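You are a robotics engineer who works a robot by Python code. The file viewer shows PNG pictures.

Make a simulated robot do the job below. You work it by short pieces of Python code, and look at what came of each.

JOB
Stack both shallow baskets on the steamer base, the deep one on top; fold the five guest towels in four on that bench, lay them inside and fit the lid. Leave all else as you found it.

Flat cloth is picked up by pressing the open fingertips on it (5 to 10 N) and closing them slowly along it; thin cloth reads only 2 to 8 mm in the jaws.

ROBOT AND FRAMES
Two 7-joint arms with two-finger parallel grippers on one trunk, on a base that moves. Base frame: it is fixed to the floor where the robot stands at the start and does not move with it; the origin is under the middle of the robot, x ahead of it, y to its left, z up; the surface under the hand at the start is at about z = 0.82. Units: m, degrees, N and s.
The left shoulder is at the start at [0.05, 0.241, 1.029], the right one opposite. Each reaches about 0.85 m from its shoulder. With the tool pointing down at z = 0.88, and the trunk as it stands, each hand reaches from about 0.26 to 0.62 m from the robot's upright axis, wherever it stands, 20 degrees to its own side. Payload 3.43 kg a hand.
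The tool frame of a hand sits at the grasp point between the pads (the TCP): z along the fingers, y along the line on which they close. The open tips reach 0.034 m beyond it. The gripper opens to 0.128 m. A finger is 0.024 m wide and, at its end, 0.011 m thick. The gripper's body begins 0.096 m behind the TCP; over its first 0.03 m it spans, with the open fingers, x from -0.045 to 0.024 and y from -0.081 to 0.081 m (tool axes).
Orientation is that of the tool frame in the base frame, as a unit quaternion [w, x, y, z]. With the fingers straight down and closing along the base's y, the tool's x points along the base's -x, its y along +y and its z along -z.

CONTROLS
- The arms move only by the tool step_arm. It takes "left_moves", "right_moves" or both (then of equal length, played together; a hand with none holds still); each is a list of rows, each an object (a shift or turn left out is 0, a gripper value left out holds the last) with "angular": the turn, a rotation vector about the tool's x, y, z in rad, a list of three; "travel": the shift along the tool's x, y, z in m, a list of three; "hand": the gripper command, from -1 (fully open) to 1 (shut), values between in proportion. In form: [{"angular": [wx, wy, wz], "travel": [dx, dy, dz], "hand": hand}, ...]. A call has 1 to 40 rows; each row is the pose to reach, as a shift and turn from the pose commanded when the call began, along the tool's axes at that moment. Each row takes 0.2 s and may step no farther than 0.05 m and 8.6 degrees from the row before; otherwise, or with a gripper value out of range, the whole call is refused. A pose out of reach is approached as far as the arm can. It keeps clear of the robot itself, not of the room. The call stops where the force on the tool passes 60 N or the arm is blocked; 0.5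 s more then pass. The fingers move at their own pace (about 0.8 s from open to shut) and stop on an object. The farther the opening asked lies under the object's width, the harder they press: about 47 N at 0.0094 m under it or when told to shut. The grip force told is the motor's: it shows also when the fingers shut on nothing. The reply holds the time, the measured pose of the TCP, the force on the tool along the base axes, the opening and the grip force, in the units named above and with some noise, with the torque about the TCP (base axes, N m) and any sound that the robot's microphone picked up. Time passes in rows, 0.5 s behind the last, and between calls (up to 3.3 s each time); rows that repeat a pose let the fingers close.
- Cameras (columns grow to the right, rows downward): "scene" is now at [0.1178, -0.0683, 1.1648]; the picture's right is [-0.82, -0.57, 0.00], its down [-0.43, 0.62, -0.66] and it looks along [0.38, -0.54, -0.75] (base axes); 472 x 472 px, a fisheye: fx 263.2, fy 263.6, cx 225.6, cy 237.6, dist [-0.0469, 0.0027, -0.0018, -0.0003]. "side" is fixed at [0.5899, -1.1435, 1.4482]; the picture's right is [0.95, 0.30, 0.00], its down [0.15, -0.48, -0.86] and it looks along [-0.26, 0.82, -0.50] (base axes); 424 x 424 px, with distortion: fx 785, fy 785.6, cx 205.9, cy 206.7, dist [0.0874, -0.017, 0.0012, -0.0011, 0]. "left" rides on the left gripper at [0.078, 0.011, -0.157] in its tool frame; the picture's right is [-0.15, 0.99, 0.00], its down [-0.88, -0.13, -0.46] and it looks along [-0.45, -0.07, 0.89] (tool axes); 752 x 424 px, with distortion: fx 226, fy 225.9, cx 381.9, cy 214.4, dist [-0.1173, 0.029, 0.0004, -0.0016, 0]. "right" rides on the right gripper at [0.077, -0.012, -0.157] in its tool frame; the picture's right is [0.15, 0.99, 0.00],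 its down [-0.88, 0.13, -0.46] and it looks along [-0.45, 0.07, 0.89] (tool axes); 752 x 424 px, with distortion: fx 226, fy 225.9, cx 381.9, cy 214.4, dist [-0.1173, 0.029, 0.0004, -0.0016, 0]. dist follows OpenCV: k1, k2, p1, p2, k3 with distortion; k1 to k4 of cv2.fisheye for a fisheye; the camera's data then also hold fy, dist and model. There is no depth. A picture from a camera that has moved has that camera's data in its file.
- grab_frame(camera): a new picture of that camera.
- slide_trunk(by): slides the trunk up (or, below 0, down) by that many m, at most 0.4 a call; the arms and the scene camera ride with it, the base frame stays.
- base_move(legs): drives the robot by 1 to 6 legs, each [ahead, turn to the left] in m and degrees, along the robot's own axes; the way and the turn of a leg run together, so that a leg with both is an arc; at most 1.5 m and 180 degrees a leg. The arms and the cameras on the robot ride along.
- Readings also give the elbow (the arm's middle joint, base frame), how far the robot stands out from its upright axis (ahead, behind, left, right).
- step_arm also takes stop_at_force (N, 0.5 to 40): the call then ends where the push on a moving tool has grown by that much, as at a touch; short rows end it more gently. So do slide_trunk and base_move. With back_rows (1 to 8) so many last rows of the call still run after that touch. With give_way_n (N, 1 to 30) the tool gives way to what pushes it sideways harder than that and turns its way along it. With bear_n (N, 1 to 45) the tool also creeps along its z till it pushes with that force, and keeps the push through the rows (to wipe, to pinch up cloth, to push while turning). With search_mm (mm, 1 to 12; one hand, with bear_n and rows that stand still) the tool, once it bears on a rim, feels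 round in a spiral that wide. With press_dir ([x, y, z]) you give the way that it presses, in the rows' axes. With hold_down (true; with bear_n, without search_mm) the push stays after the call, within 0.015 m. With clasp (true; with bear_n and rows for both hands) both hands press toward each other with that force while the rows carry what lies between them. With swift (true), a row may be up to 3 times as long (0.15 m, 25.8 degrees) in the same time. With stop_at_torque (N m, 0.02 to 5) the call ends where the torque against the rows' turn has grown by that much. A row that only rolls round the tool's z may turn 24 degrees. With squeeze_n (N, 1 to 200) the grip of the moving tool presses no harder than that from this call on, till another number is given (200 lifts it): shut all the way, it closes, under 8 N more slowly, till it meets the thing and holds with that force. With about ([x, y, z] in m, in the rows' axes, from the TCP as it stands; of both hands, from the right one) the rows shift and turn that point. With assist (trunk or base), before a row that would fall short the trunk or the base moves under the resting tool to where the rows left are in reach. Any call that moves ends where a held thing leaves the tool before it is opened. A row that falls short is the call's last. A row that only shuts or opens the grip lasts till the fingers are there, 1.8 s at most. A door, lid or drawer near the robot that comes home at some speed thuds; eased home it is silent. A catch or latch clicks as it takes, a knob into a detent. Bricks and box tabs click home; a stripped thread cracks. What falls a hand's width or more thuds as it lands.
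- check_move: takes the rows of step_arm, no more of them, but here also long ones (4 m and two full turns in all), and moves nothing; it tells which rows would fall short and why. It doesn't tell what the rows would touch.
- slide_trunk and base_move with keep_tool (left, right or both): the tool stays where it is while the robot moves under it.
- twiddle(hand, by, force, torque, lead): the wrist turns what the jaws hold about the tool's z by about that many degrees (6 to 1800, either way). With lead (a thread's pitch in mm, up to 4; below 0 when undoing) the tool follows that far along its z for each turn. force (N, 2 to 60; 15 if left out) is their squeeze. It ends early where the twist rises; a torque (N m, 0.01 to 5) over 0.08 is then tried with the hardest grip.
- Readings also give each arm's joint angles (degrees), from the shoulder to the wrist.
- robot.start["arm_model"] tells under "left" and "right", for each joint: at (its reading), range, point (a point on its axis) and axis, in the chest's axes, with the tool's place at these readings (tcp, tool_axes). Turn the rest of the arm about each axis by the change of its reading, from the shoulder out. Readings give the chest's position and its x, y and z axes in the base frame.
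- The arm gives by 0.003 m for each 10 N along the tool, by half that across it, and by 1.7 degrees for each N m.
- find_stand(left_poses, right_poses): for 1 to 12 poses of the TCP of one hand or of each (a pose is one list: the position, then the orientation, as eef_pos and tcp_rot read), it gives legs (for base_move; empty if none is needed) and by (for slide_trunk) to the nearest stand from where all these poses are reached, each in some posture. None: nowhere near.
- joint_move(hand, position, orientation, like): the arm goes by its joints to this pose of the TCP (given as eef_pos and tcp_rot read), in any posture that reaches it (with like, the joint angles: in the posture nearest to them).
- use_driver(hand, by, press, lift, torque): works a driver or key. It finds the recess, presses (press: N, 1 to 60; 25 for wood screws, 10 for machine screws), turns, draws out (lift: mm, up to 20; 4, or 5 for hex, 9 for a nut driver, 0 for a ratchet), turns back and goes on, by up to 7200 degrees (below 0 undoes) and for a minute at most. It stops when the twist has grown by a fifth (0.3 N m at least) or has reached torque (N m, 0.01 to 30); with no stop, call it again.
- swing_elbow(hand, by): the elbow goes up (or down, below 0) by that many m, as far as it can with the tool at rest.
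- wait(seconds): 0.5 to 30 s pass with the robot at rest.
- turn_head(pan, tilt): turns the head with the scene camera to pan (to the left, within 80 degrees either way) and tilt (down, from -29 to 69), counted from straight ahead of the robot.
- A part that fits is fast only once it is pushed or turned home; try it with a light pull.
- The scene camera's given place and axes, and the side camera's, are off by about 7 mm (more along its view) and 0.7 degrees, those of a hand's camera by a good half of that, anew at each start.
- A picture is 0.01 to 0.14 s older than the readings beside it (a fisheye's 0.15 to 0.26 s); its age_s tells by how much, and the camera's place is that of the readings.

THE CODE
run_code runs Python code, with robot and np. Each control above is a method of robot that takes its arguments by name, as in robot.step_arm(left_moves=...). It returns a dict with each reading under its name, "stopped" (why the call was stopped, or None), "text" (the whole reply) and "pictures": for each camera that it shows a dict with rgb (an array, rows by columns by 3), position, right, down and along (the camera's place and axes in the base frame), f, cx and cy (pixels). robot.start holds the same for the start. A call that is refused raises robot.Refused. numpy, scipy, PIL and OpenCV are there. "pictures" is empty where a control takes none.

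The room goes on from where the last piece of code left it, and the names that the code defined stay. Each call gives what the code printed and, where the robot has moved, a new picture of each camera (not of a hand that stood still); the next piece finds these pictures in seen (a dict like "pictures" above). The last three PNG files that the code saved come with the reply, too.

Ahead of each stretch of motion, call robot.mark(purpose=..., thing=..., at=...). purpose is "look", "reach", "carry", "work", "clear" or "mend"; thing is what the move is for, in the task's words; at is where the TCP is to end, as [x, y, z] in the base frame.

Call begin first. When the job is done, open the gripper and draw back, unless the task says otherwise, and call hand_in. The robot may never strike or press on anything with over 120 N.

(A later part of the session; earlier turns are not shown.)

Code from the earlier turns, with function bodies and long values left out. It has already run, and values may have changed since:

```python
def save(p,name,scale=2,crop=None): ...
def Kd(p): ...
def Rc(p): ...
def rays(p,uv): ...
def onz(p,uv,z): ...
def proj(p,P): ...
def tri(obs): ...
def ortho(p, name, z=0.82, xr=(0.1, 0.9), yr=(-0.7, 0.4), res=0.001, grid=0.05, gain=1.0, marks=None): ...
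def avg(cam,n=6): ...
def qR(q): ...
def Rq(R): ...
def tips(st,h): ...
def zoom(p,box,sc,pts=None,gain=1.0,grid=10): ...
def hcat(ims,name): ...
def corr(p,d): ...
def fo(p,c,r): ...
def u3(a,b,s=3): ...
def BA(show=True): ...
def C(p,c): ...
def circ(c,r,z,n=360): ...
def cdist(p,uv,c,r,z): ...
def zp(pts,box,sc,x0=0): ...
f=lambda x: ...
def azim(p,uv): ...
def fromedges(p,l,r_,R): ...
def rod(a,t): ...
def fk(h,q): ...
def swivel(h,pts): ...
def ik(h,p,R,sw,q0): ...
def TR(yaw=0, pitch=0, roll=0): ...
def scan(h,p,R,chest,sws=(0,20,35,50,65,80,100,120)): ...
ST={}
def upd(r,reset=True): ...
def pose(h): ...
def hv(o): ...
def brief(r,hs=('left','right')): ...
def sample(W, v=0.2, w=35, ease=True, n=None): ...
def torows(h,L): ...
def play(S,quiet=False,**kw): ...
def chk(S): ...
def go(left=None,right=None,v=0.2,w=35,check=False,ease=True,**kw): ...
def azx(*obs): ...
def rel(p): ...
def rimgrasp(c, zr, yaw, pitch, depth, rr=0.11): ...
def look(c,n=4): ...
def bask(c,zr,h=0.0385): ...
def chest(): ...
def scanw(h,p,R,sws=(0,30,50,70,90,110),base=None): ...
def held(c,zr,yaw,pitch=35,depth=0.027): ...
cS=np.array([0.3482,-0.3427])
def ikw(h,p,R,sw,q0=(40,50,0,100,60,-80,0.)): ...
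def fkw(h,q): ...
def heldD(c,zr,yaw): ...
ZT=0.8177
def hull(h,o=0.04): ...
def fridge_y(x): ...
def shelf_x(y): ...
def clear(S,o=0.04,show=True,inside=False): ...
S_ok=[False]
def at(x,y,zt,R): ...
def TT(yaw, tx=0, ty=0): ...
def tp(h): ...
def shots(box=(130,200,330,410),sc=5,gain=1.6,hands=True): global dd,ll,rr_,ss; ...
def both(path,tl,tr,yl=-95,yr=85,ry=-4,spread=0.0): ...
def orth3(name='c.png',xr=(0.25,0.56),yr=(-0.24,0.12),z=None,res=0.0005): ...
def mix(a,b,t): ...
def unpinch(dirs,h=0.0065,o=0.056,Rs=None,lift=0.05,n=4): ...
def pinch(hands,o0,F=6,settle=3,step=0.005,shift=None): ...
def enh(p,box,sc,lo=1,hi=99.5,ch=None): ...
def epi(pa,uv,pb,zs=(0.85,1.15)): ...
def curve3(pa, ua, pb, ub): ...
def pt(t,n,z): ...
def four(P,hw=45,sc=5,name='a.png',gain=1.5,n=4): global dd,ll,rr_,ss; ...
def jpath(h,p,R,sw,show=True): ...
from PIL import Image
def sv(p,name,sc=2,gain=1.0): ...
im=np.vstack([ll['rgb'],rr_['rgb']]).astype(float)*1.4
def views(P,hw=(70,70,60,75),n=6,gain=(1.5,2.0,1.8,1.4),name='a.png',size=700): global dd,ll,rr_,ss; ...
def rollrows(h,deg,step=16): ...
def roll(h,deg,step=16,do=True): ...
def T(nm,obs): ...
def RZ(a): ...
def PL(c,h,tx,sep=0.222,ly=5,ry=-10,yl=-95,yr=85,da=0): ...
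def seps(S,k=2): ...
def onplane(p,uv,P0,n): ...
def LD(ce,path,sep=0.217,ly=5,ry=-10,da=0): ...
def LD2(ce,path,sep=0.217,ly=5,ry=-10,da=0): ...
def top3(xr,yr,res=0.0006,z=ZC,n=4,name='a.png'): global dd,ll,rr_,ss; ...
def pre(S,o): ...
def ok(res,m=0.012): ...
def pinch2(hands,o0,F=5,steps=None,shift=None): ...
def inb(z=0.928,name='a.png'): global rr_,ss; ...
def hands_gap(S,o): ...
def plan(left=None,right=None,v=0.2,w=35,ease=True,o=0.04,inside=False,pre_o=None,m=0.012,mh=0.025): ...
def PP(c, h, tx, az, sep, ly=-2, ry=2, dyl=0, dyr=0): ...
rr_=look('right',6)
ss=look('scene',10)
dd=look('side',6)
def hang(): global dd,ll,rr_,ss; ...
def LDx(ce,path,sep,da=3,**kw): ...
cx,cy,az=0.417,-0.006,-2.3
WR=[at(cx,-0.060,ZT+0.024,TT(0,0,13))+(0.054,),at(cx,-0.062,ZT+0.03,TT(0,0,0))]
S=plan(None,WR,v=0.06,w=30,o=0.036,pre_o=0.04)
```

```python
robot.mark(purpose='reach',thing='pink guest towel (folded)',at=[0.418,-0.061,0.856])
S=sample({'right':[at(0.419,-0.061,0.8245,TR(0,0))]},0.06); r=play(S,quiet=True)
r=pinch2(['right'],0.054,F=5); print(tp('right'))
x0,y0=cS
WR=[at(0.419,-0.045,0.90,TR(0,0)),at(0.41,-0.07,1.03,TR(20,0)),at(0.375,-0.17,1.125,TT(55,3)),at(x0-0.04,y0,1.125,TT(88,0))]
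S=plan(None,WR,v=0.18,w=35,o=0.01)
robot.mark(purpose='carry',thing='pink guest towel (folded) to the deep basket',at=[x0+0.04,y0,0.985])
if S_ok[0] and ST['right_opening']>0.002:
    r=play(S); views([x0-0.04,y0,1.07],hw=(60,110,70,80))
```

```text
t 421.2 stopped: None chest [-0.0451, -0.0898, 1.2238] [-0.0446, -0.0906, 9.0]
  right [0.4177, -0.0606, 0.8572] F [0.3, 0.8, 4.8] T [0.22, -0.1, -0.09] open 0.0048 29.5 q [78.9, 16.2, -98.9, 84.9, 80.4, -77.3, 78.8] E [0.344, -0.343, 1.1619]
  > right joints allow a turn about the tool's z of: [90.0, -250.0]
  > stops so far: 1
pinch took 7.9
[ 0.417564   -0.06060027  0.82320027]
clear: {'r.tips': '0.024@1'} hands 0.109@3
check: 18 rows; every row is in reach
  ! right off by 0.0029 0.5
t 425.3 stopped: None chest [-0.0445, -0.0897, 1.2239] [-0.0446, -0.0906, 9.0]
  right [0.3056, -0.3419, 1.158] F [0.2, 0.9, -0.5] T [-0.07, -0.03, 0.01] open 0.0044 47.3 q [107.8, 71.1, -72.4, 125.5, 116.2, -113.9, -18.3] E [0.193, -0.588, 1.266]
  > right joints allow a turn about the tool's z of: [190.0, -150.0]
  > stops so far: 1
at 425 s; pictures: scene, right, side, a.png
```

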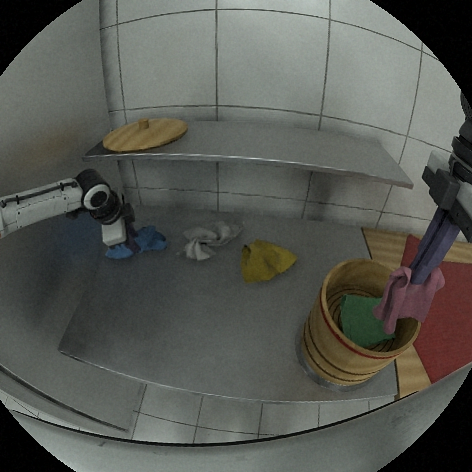

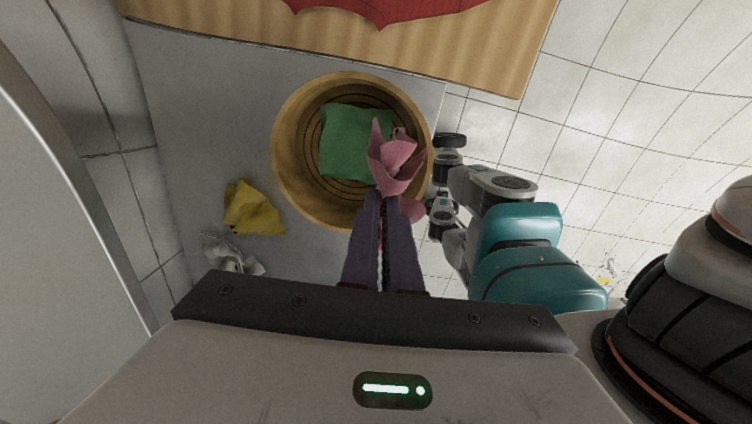

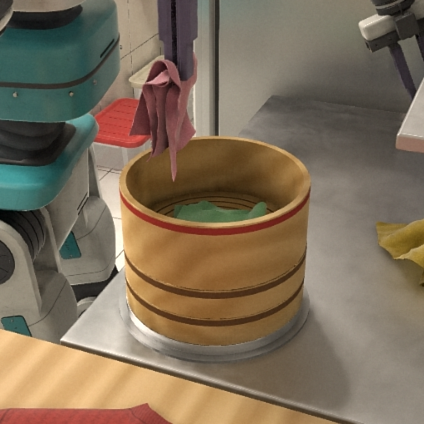

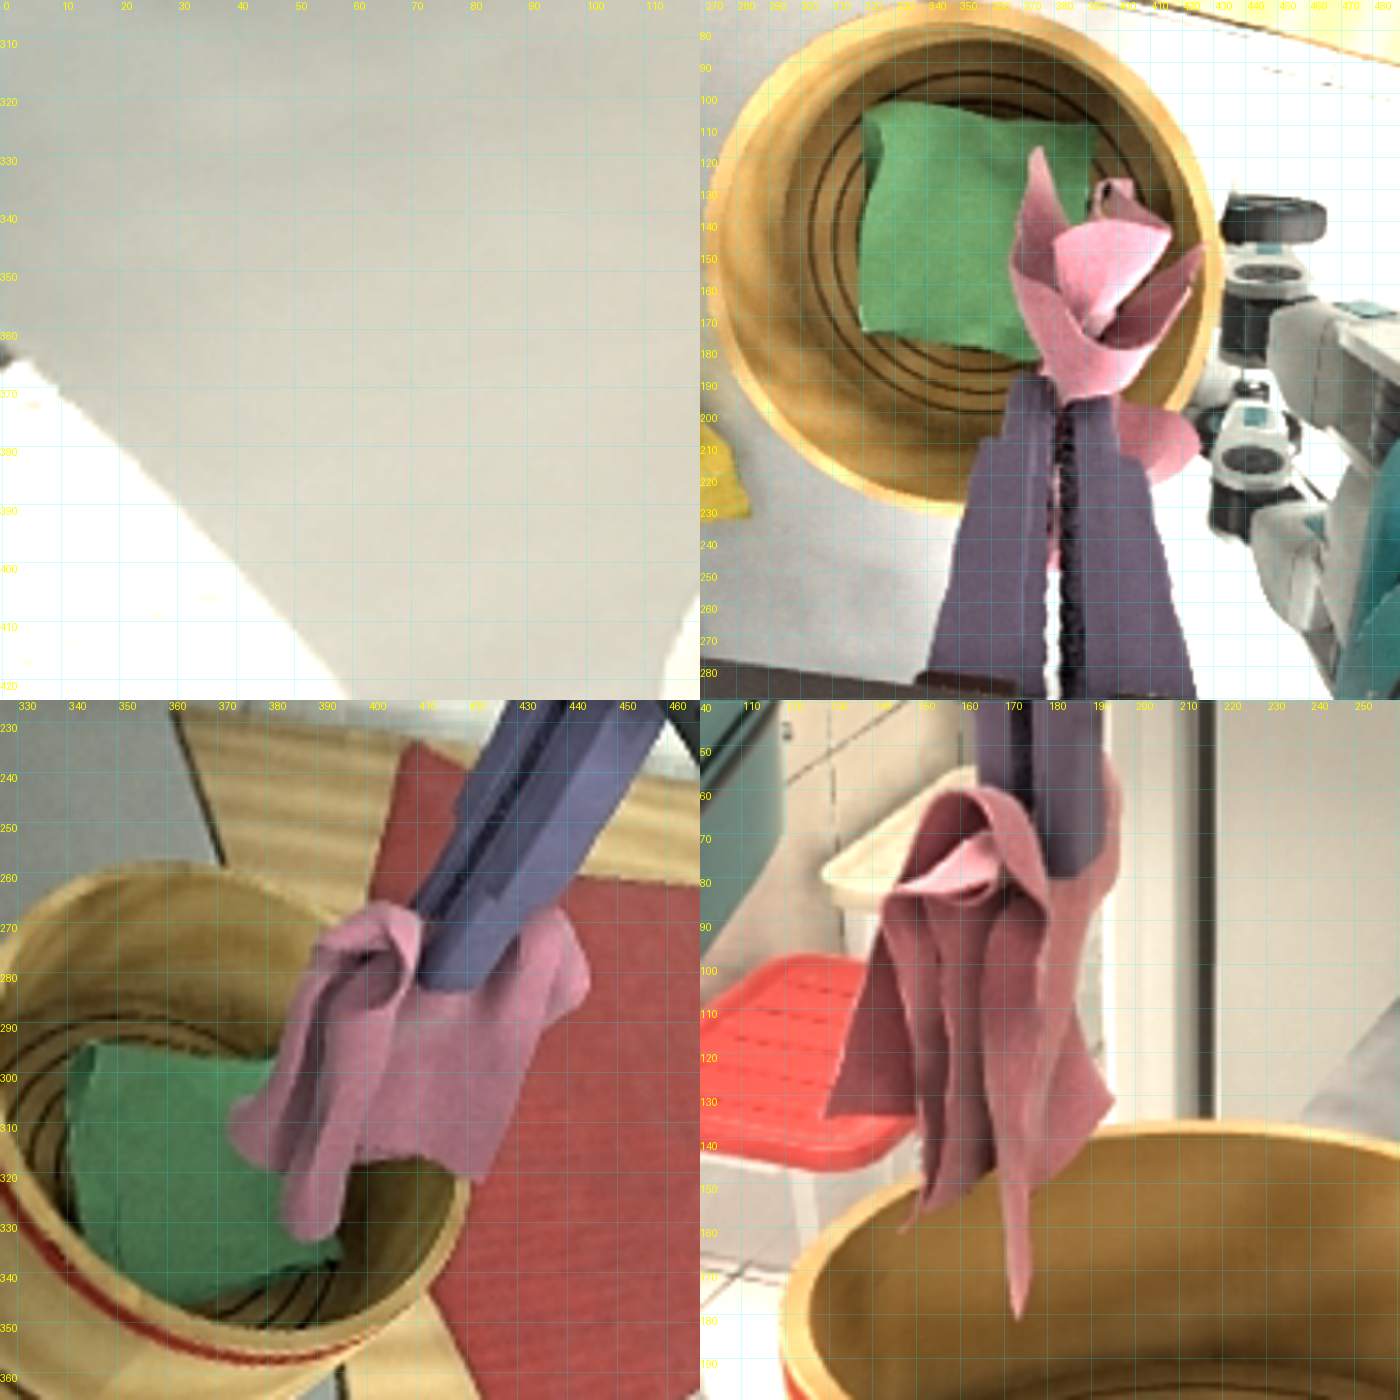

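```python
views(np.array([0.3056,-0.3419,1.07]),hw=(90,110,110,90))
print(tp('right'))
import dis
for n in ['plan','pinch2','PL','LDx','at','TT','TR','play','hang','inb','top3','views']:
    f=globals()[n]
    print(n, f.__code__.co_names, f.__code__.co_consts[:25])
```

```text
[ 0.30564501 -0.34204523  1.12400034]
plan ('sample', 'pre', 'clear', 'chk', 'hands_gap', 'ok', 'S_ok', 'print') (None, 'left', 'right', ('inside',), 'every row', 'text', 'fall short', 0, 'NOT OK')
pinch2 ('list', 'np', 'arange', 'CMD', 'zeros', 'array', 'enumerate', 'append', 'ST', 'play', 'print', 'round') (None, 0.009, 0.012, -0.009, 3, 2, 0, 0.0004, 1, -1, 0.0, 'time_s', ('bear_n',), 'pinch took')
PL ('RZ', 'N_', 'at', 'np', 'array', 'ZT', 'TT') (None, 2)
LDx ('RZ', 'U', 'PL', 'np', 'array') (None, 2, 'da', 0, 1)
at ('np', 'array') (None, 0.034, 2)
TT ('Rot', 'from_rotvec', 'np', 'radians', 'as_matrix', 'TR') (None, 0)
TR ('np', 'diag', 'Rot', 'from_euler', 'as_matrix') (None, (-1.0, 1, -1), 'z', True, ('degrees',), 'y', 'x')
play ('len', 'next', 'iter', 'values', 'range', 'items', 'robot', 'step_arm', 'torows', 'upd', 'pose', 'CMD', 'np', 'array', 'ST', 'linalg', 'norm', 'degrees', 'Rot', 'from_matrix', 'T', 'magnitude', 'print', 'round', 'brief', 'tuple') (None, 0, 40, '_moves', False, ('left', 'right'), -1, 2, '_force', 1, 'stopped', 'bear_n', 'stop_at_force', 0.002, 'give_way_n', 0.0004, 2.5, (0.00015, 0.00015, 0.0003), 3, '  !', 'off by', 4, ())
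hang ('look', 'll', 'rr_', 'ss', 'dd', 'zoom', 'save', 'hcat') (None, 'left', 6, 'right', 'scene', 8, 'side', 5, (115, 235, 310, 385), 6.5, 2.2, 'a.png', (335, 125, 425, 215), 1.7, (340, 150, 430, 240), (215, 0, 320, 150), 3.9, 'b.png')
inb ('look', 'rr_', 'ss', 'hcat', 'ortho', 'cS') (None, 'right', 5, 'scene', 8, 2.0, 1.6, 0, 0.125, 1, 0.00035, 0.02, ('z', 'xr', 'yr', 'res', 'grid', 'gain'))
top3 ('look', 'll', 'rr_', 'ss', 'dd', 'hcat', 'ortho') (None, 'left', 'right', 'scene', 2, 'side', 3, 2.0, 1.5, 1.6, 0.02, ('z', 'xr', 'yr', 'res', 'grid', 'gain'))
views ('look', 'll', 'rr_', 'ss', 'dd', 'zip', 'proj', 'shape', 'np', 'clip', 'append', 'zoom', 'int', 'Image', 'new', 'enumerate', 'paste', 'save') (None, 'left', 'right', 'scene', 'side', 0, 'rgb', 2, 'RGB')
at 425 s; pictures: a.png
```

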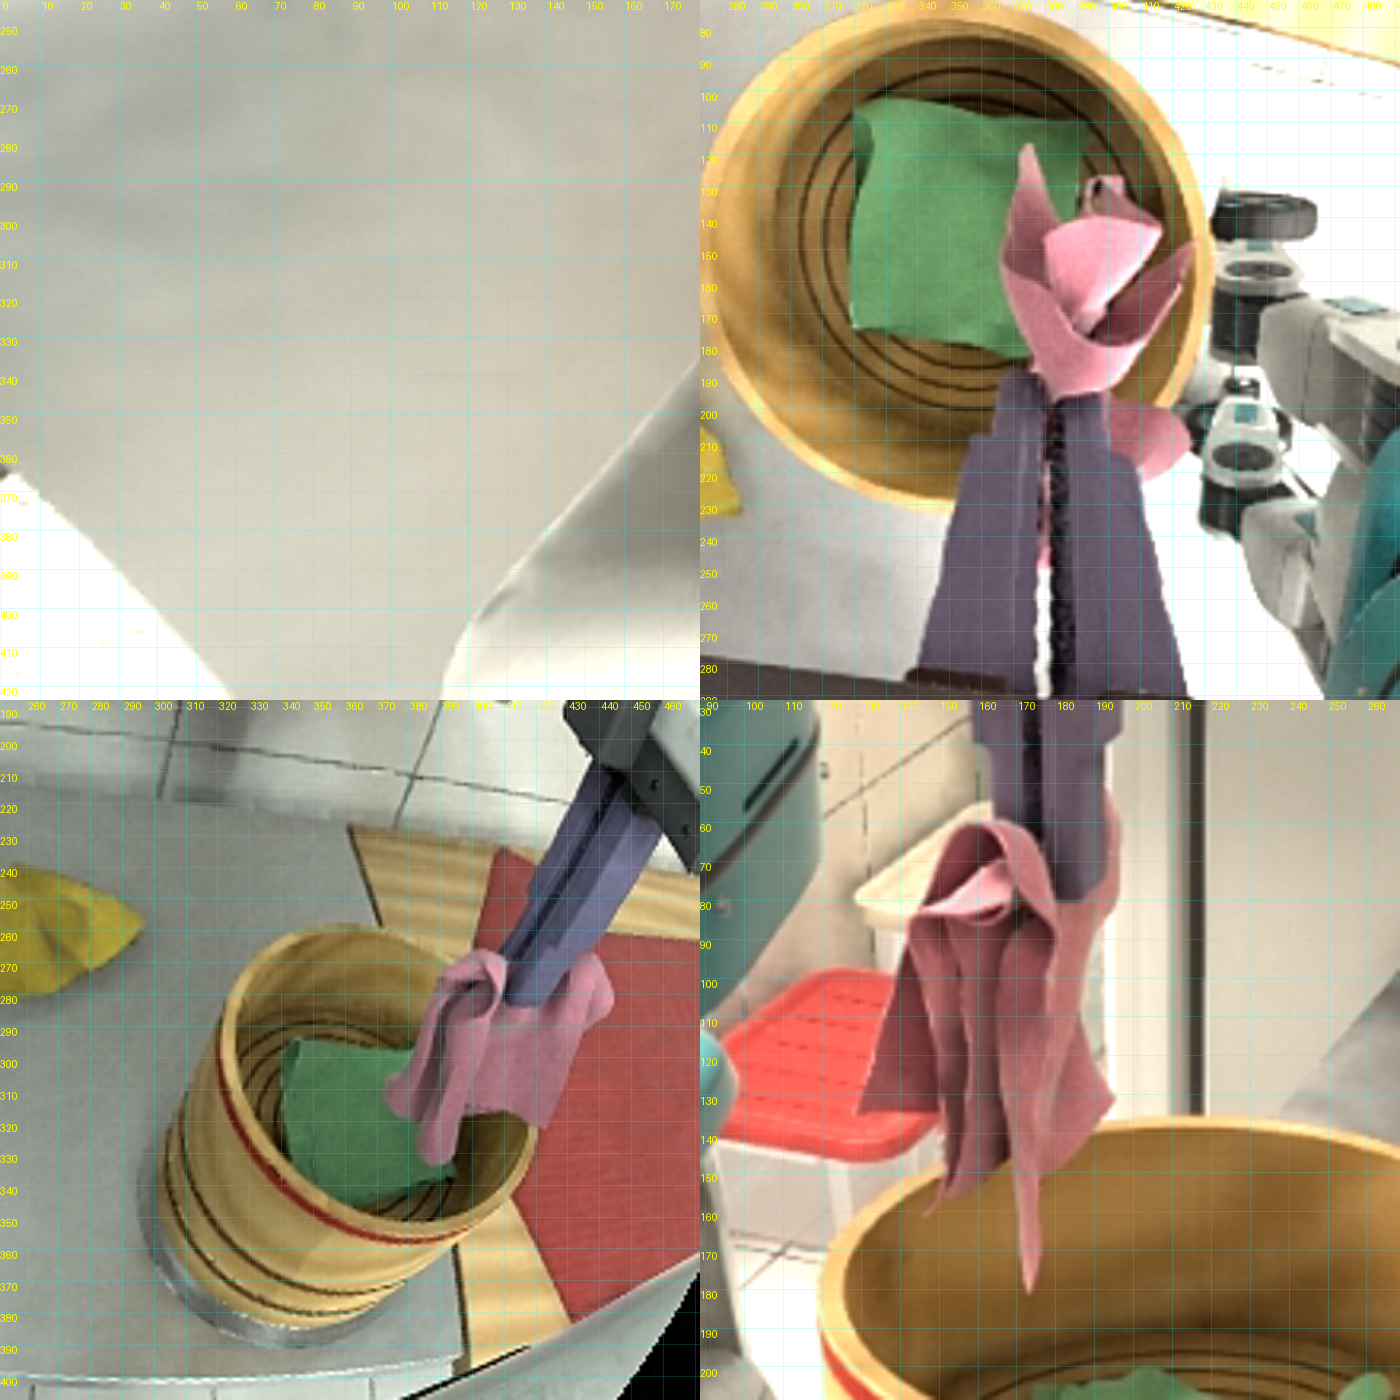

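```python
T('A',[(rr_,(373.5,116)),(dd,(171,181))])
T('B',[(rr_,(424,149)),(dd,(127,135))])
T('C',[(rr_,(398,128)),(dd,(144,161))])
T('D',[(rr_,(414,143)),(dd,(141,83))])
T('E',[(ss,(389,333)),(dd,(193,131))])
T('F',[(ss,(376,313)),(dd,(193,131))])
T('G',[(ss,(417,323)),(dd,(171,181))])
T('G2',[(ss,(417,323)),(dd,(127,135))])
```

```text
A [ 0.3205 -0.4096  1.0259] [0.0029 0.0029] | ll [ 51.1 857. ] rr [375.9 115.3] ss [411.  303.5] dd [173.6 180.7]
B [ 0.2601 -0.384   1.0628] [0.0042 0.0042] | ll [-812.3 2295.5] rr [427.8 148.2] ss [421.3 321. ] dd [130.7 135.3]
C [ 0.2884 -0.4015  1.0424] [0.0057 0.0057] | ll [-177.7 1236.9] rr [402.9 126.7] ss [417.4 312.9] dd [149.  160.9]
D [ 0.2849 -0.3985  1.135 ] [0.0022 0.0022] | ll [-2746.1  7151.1] rr [416.9 142.3] ss [444.5 281. ] dd [143.1  83.1]
E [ 0.2862 -0.3193  1.0374] [0.0272 0.0272] | ll [-324.7 1386.2] rr [395.2 192.4] ss [381.9 319.6] dd [171.3 135. ]
F [ 0.3051 -0.3086  1.0388] [0.0057 0.0057] | ll [-191.2 1210.7] rr [379.8 198.9] ss [374.5 310.2] dd [188.6 132.2]
G [ 0.2976 -0.409   1.0189] [0.0183 0.0183] | ll [ -7.5 912.5] rr [394.7 117.7] ss [412.4 315.5] dd [155.2 183.1]
G2 [ 0.256  -0.3767  1.0598] [0.0034 0.0034] | ll [-869.8 2344.1] rr [429.7 154.7] ss [418.  324.5] dd [130.  134.6]
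at 425 s; pictures: none, as the robot has not moved
```

```python
cx,cy=cS[0],cS[1]
W=[at(cx-0.036,cy+0.002,1.058,TT(88,0)),
   at(cx-0.062,cy+0.002,1.040,TT(88,0)),
   at(cx-0.042,cy+0.002,1.012,TT(88,0)),
   at(cx+0.003,cy+0.002,0.981,TT(88,-4)),
   at(cx+0.046,cy+0.002,0.954,TT(88,-8))]
print(TT(88,-8)[:,2])
S=plan(right=W,v=0.13,inside=True,m=0.005,o=0.005)
print(S_ok)
```

```text
[-0.1391731   0.         -0.99026807]
clear: {'r.stack': '0.030@11'} hands 0.438@11
check: 11 rows; every row is in reach
[np.True_]
at 425 s; pictures: scene, side
```

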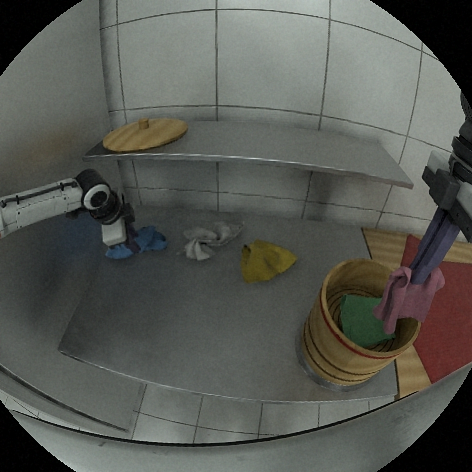

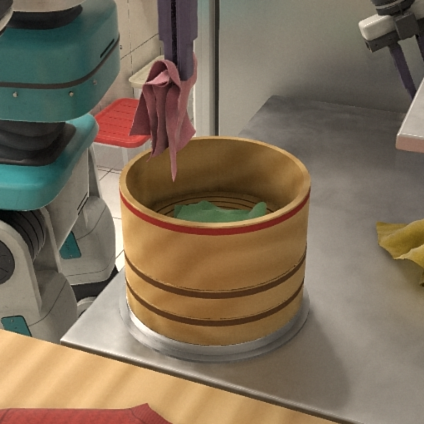

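```python
robot.mark(purpose='carry',thing='pink guest towel',at=[float(x) for x in W[-1][0]])
play(S)
views(np.array([cx,cy,0.95]),hw=(90,110,70,100))
```

```text
t 428.0 stopped: None chest [-0.0446, -0.0897, 1.2251] [-0.0446, -0.0906, 9.0]
  right [0.3989, -0.3401, 0.9873] F [-0.7, 0.4, -1.7] T [-0.23, -0.35, 0.09] open 0.0041 47.6 q [88.3, 64.2, -88.7, 108.3, 95.1, -94.9, -35.3] E [0.232, -0.565, 1.221]
  > right joints allow a turn about the tool's z of: [200.0, -130.0]
  > stops so far: 1
at 428 s; pictures: scene, right, side, a.png
```

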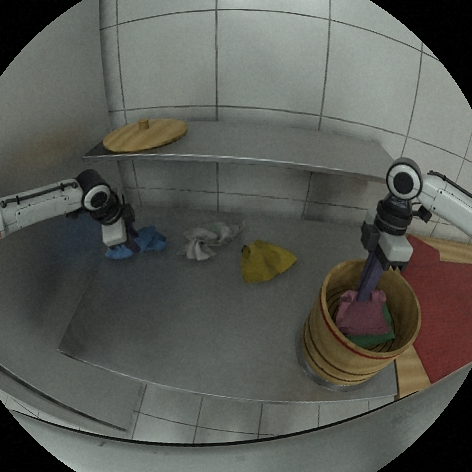

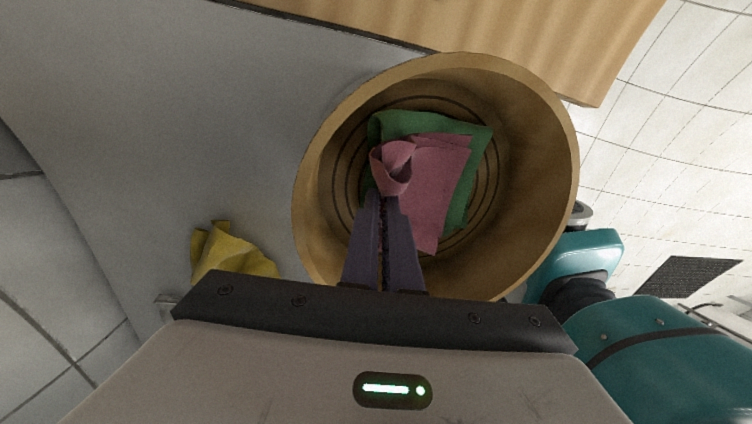

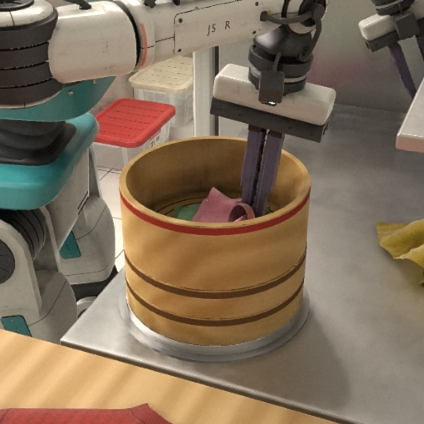

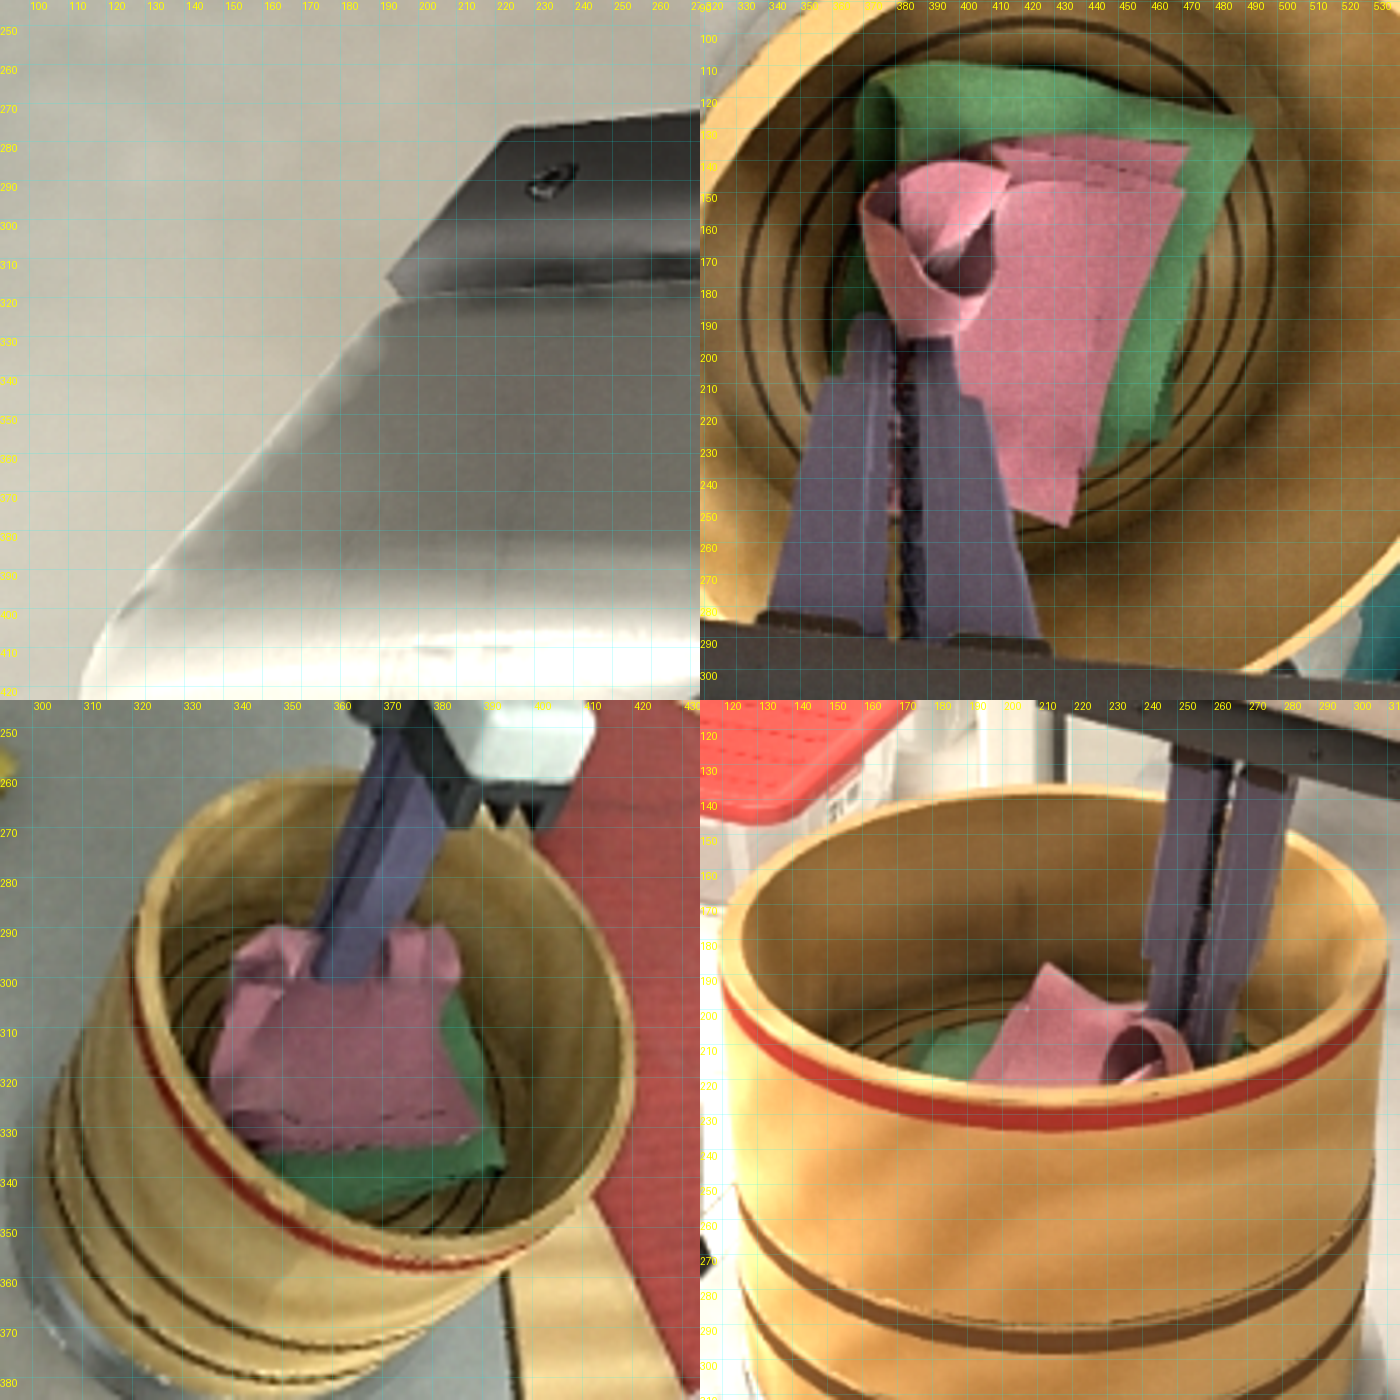

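```python
W=[at(cx+0.055,cy+0.002,0.957,TT(88,-6))+(0.05,),
   at(cx+0.053,cy+0.002,0.99,TT(88,-3))+(0.05,),
   at(cx+0.03,cy+0.03,1.06,TT(80,0))+(0.05,)]
S=plan(right=W,v=0.12,inside=True,m=0.004,pre_o=0.04,o=0.05)
if S_ok[0]:
    robot.mark(purpose='clear',thing='pink guest towel',at=[float(x) for x in W[-1][0]])
    play(S)
    inb(0.945)
```

```text
clear: {'r.stack': '0.002@2'} hands 0.423@8
check: 8 rows; every row is in reach
TOO NEAR {('right', 'stack'): (np.float64(0.0022609406857224583), 2)}
NOT OK
at 428 s; pictures: scene, side
```

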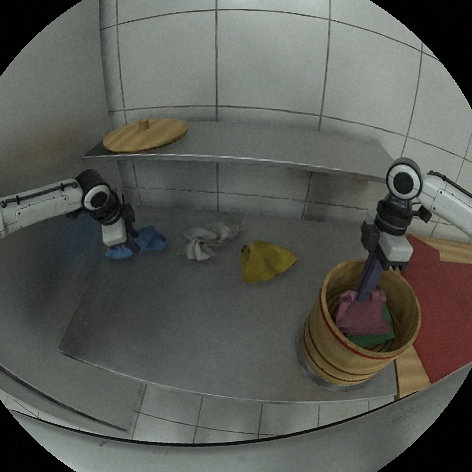

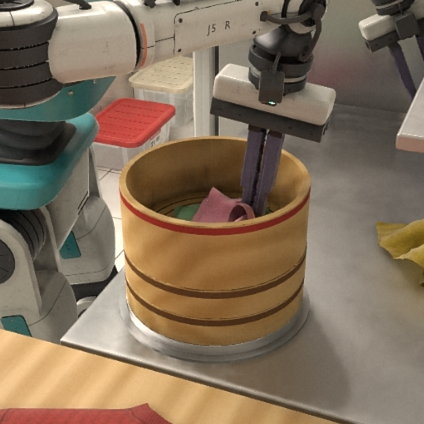

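```python
W=[at(cx+0.054,cy+0.002,0.957,TT(88,-2))+(0.046,),
   at(cx+0.052,cy+0.002,0.99,TT(88,0))+(0.046,),
   at(cx+0.03,cy+0.03,1.06,TT(80,0))+(0.046,)]
S=plan(right=W,v=0.12,inside=True,m=0.004,pre_o=0.04,o=0.046)
if S_ok[0]:
    robot.mark(purpose='clear',thing='pink guest towel',at=[float(x) for x in W[-1][0]])
    play(S)
    inb(0.945)
```

```text
clear: {'r.stack': '0.008@2'} hands 0.423@8
check: 8 rows; every row is in reach
t 430.4 stopped: None chest [-0.0446, -0.0898, 1.2223] [-0.0446, -0.0906, 9.0]
  right [0.3774, -0.3118, 1.0947] F [0.4, 0.0, -1.3] T [0.09, -0.14, -0.17] open 0.0462 0.1 q [102.1, 63.5, -83.0, 117.0, 102.9, -103.3, -16.4] E [0.231, -0.564, 1.257]
  > right joints allow a turn about the tool's z of: [190.0, -150.0]
  > stops so far: 1
at 430 s; pictures: scene, right, side, a.png
```

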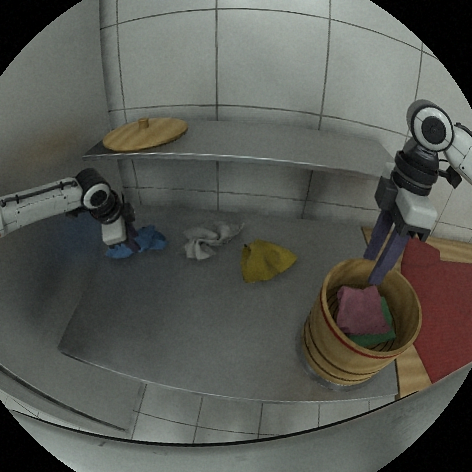

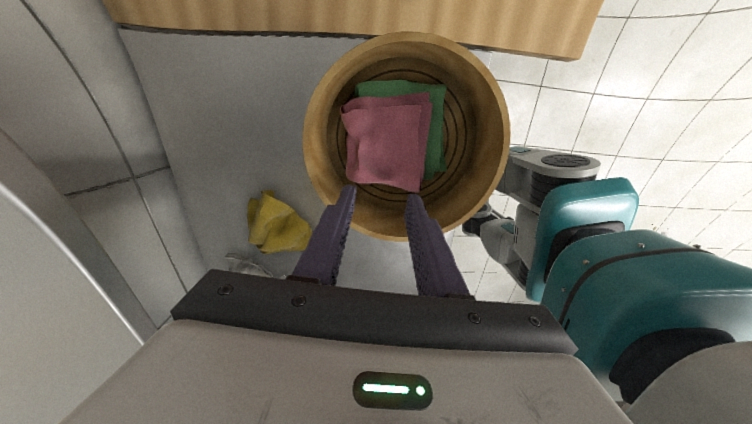

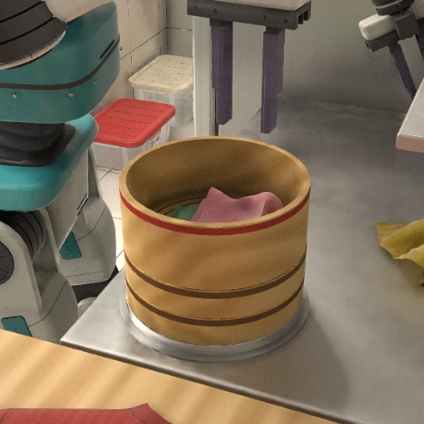

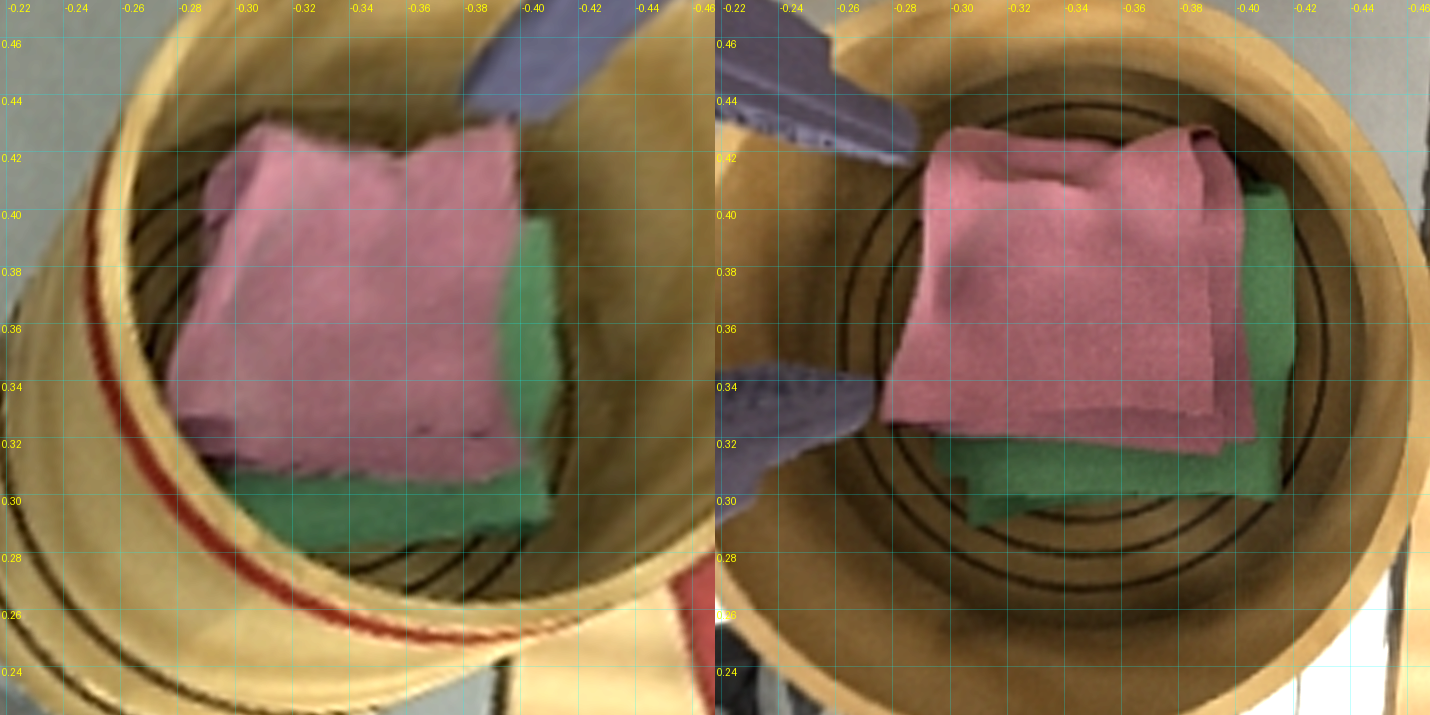

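```python
dd=look('side',5); ll=look('left',4)
sv(hcat([zoom(rr_,(320,60,470,210),4.6,gain=1.7),zoom(dd,(160,140,310,290),4.6,gain=1.3)]),'a.png') if False else None
hcat([zoom(rr_,(320,60,470,210),4.6,gain=1.7),zoom(dd,(160,140,310,290),4.6,gain=1.3)]).save('a.png')
T('c1',[(rr_,(419.5,192)),(dd,(211,187))])
im=Image.new('RGB',(1400,1400))
for k,z in enumerate([zoom(rr_,(225,170,325,270),7,gain=2),zoom(ss,(220,215,310,305),7.7,gain=1.8),zoom(dd,(344,195,424,275),8.7,gain=1.4),zoom(ll,(452,60,752,360),2.3,gain=1.6)]):
    im.paste(z,((k%2)*700,(k//2)*700))
im.save('b.png')
```

```text
Traceback (most recent call last):
  File "code166", line 4, in <module>
    hcat([zoom(rr_,(320,60,470,210),4.6,gain=1.7),zoom(dd,(160,140,310,290),4.6,gain=1.3)]).save('a.png')
    ~~~~^^^^^^^^^^^^^^^^^^^^^^^^^^^^^^^^^^^^^^^^^^^^^^^^^^^^^^^^^^^^^^^^^^^^^^^^^^^^^^^^^^^
TypeError: hcat() missing 1 required positional argument: 'name'
at 430 s; pictures: none, as the robot has not moved
```

```python
hcat([zoom(rr_,(320,60,470,210),4.6,gain=1.7),zoom(dd,(160,140,310,290),4.6,gain=1.3)],'a.png')
T('c1',[(rr_,(419.5,192)),(dd,(211,187))])
im=Image.new('RGB',(1400,1400))
for k,z in enumerate([zoom(rr_,(225,170,325,270),7,gain=2),zoom(ss,(220,215,310,305),7.7,gain=1.8),zoom(dd,(344,195,424,275),8.7,gain=1.4),zoom(ll,(452,60,752,360),2.3,gain=1.6)]):
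    im.paste(z,((k%2)*700,(k//2)*700))
im.save('b.png')
```

```text
c1 [ 0.3246 -0.2766  0.9474] [0.0006 0.0006] | ll [141.4 553.7] rr [419.9 191.9] ss [338.3 327.6] dd [211.5 187. ]
at 430 s; pictures: a.png, b.png
```

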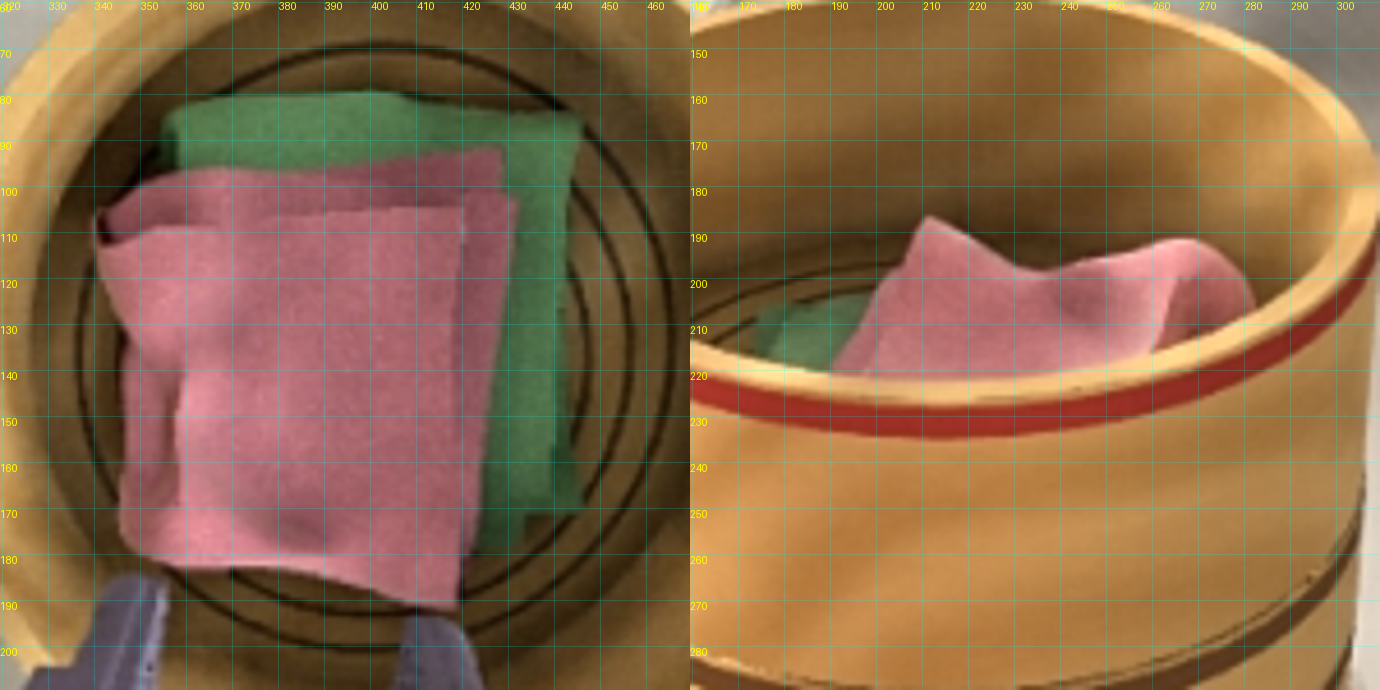

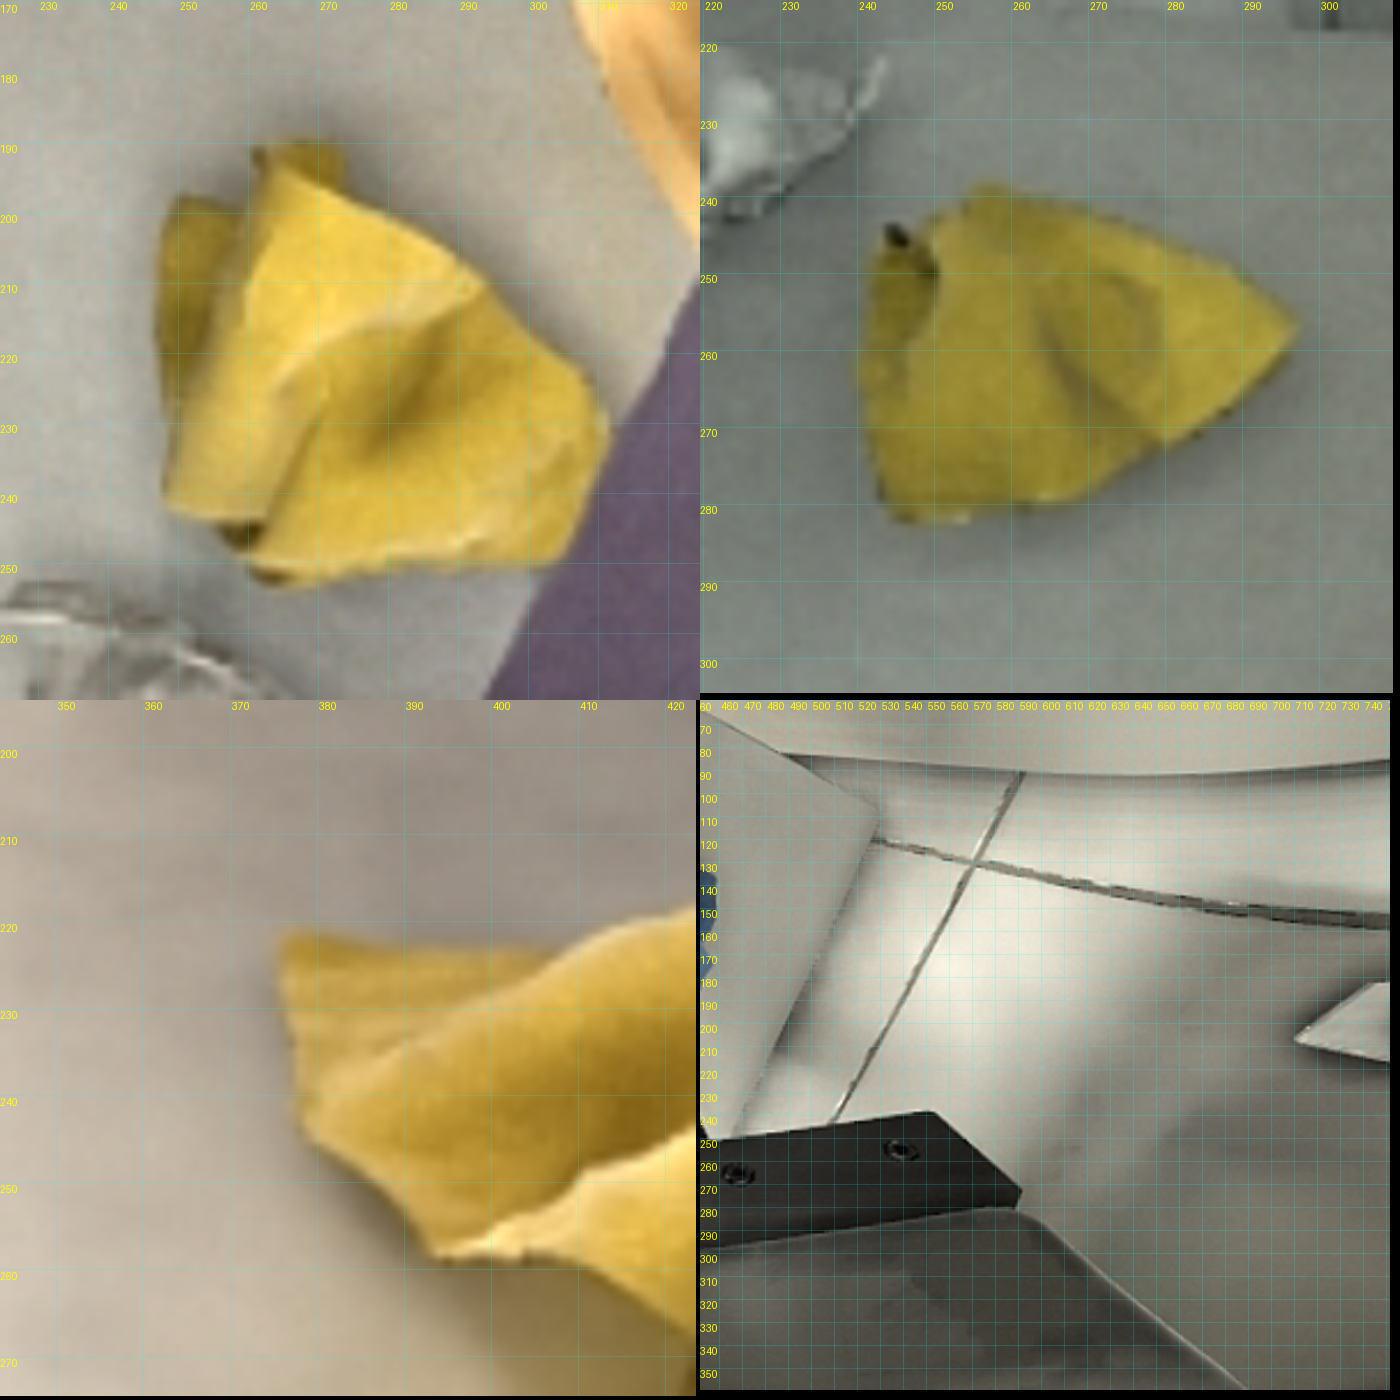

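```python
T('y1',[(rr_,(264,193)),(ss,(297,257))])
T('y2',[(rr_,(294,210)),(ss,(280,272)),(dd,(383.5,258.5))])
T('y3',[(rr_,(311,228)),(ss,(263,280)),(dd,(368.5,244))])
T('y4',[(rr_,(305,249)),(ss,(244,282)),(dd,(366,222))])
T('y5',[(rr_,(248,241)),(ss,(255,239))])
T('y6',[(rr_,(261,251)),(ss,(243,244))])
hcat([zoom(rr_,(240,180,320,260),9,gain=2.2),zoom(dd,(354,205,424,305),7.2,gain=1.3)],'a.png')
```

```text
y1 [ 0.6081 -0.2441  0.8486] [0.0023 0.0023] | ll [344.6 369.9] rr [265.  192.3] ss [296.7 256.2] dd [424.5 270.7]
y2 [ 0.5593 -0.197   0.8311] [0.0048 0.0039 0.0079] | ll [321.4 357.4] rr [296.4 209.7] ss [281. 273.] dd [388.9 256.4]
y3 [ 0.5342 -0.1498  0.8227] [0.0042 0.005  0.0091] | ll [308.5 343.7] rr [312.8 227.2] ss [263.8 281.7] dd [374.1 241. ]
y4 [ 0.5332 -0.1019  0.8305] [0.0237 0.0087 0.0176] | ll [309.4 332.2] rr [315.7 247.2] ss [246.1 279.5] dd [377.8 219.9]
y5 [ 0.683  -0.1264  0.8402] [0.0012 0.0012] | ll [384.7 325.3] rr [248.5 240.7] ss [254.9 238.6] dd [484.4 238.7]
y6 [ 0.6674 -0.0913  0.8306] [0. 0.] | ll [379.3 312.2] rr [261. 251.] ss [243. 244.] dd [472.1 230. ]
at 430 s; pictures: a.png
```

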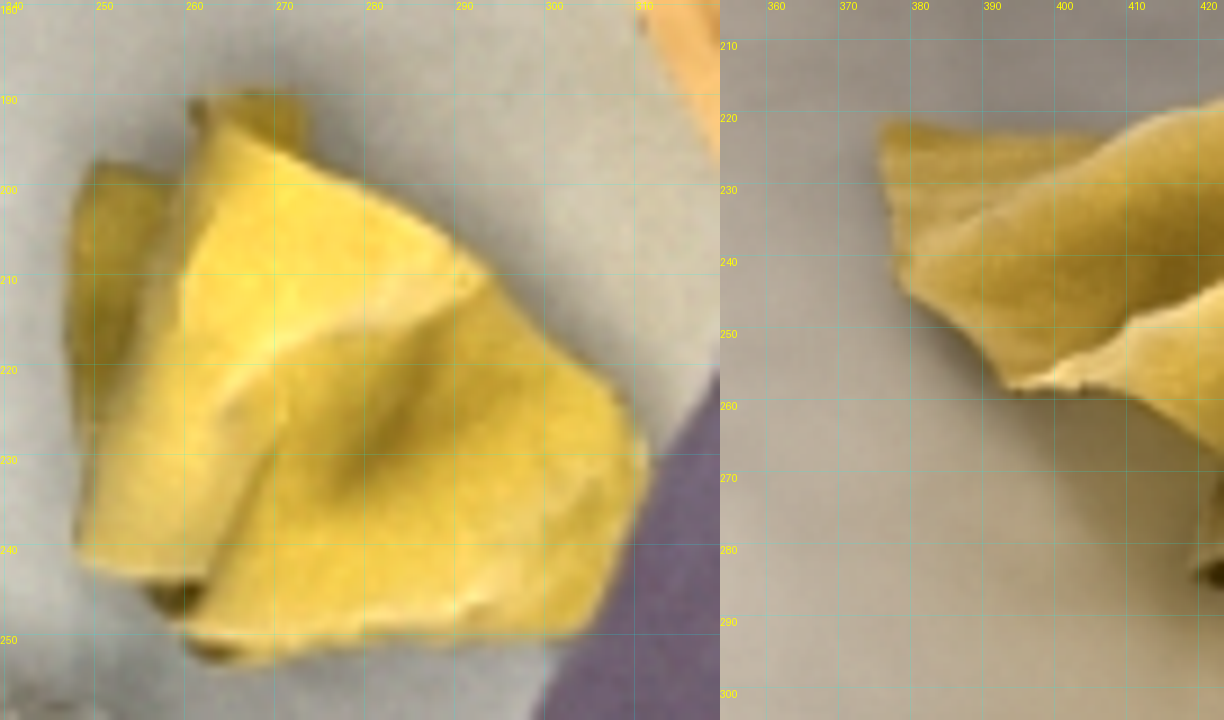

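```python
WL=[at(0.54,0.06,0.92,TT(-42,30,-6))+(0.06,), at(0.535,-0.095,0.895,TR(-20,36))+(0.07,)]
S=plan(left=WL,v=0.2,o=0.07)
if S_ok[0]:
    robot.mark(purpose='reach',thing='yellow guest towel',at=[float(x) for x in WL[-1][0]])
    play(S)
    views(np.array([0.60,-0.16,0.83]),hw=(110,55,45,50),gain=(2,2,1.8,1.4))
```

```text
clear: {'l.shelf': '0.060@1', 'l.elbowworst': '0.009@1'} hands 0.162@10
check: 10 rows; every row is in reach
t 432.8 stopped: None chest [-0.0446, -0.0897, 1.2232] [-0.0446, -0.0906, 9.0]
  left [0.5154, -0.0883, 0.9218] F [-0.8, 0.3, 0.5] T [0.07, -0.02, -0.11] open 0.0699 0.0 q [80.9, 8.7, -98.8, 85.9, 49.6, -58.9, 61.8] E [0.267, 0.228, 1.171]
  > left joints allow a turn about the tool's z of: [270.0, -160.0]
  > stops so far: 1
at 433 s; pictures: scene, left, side, a.png
```

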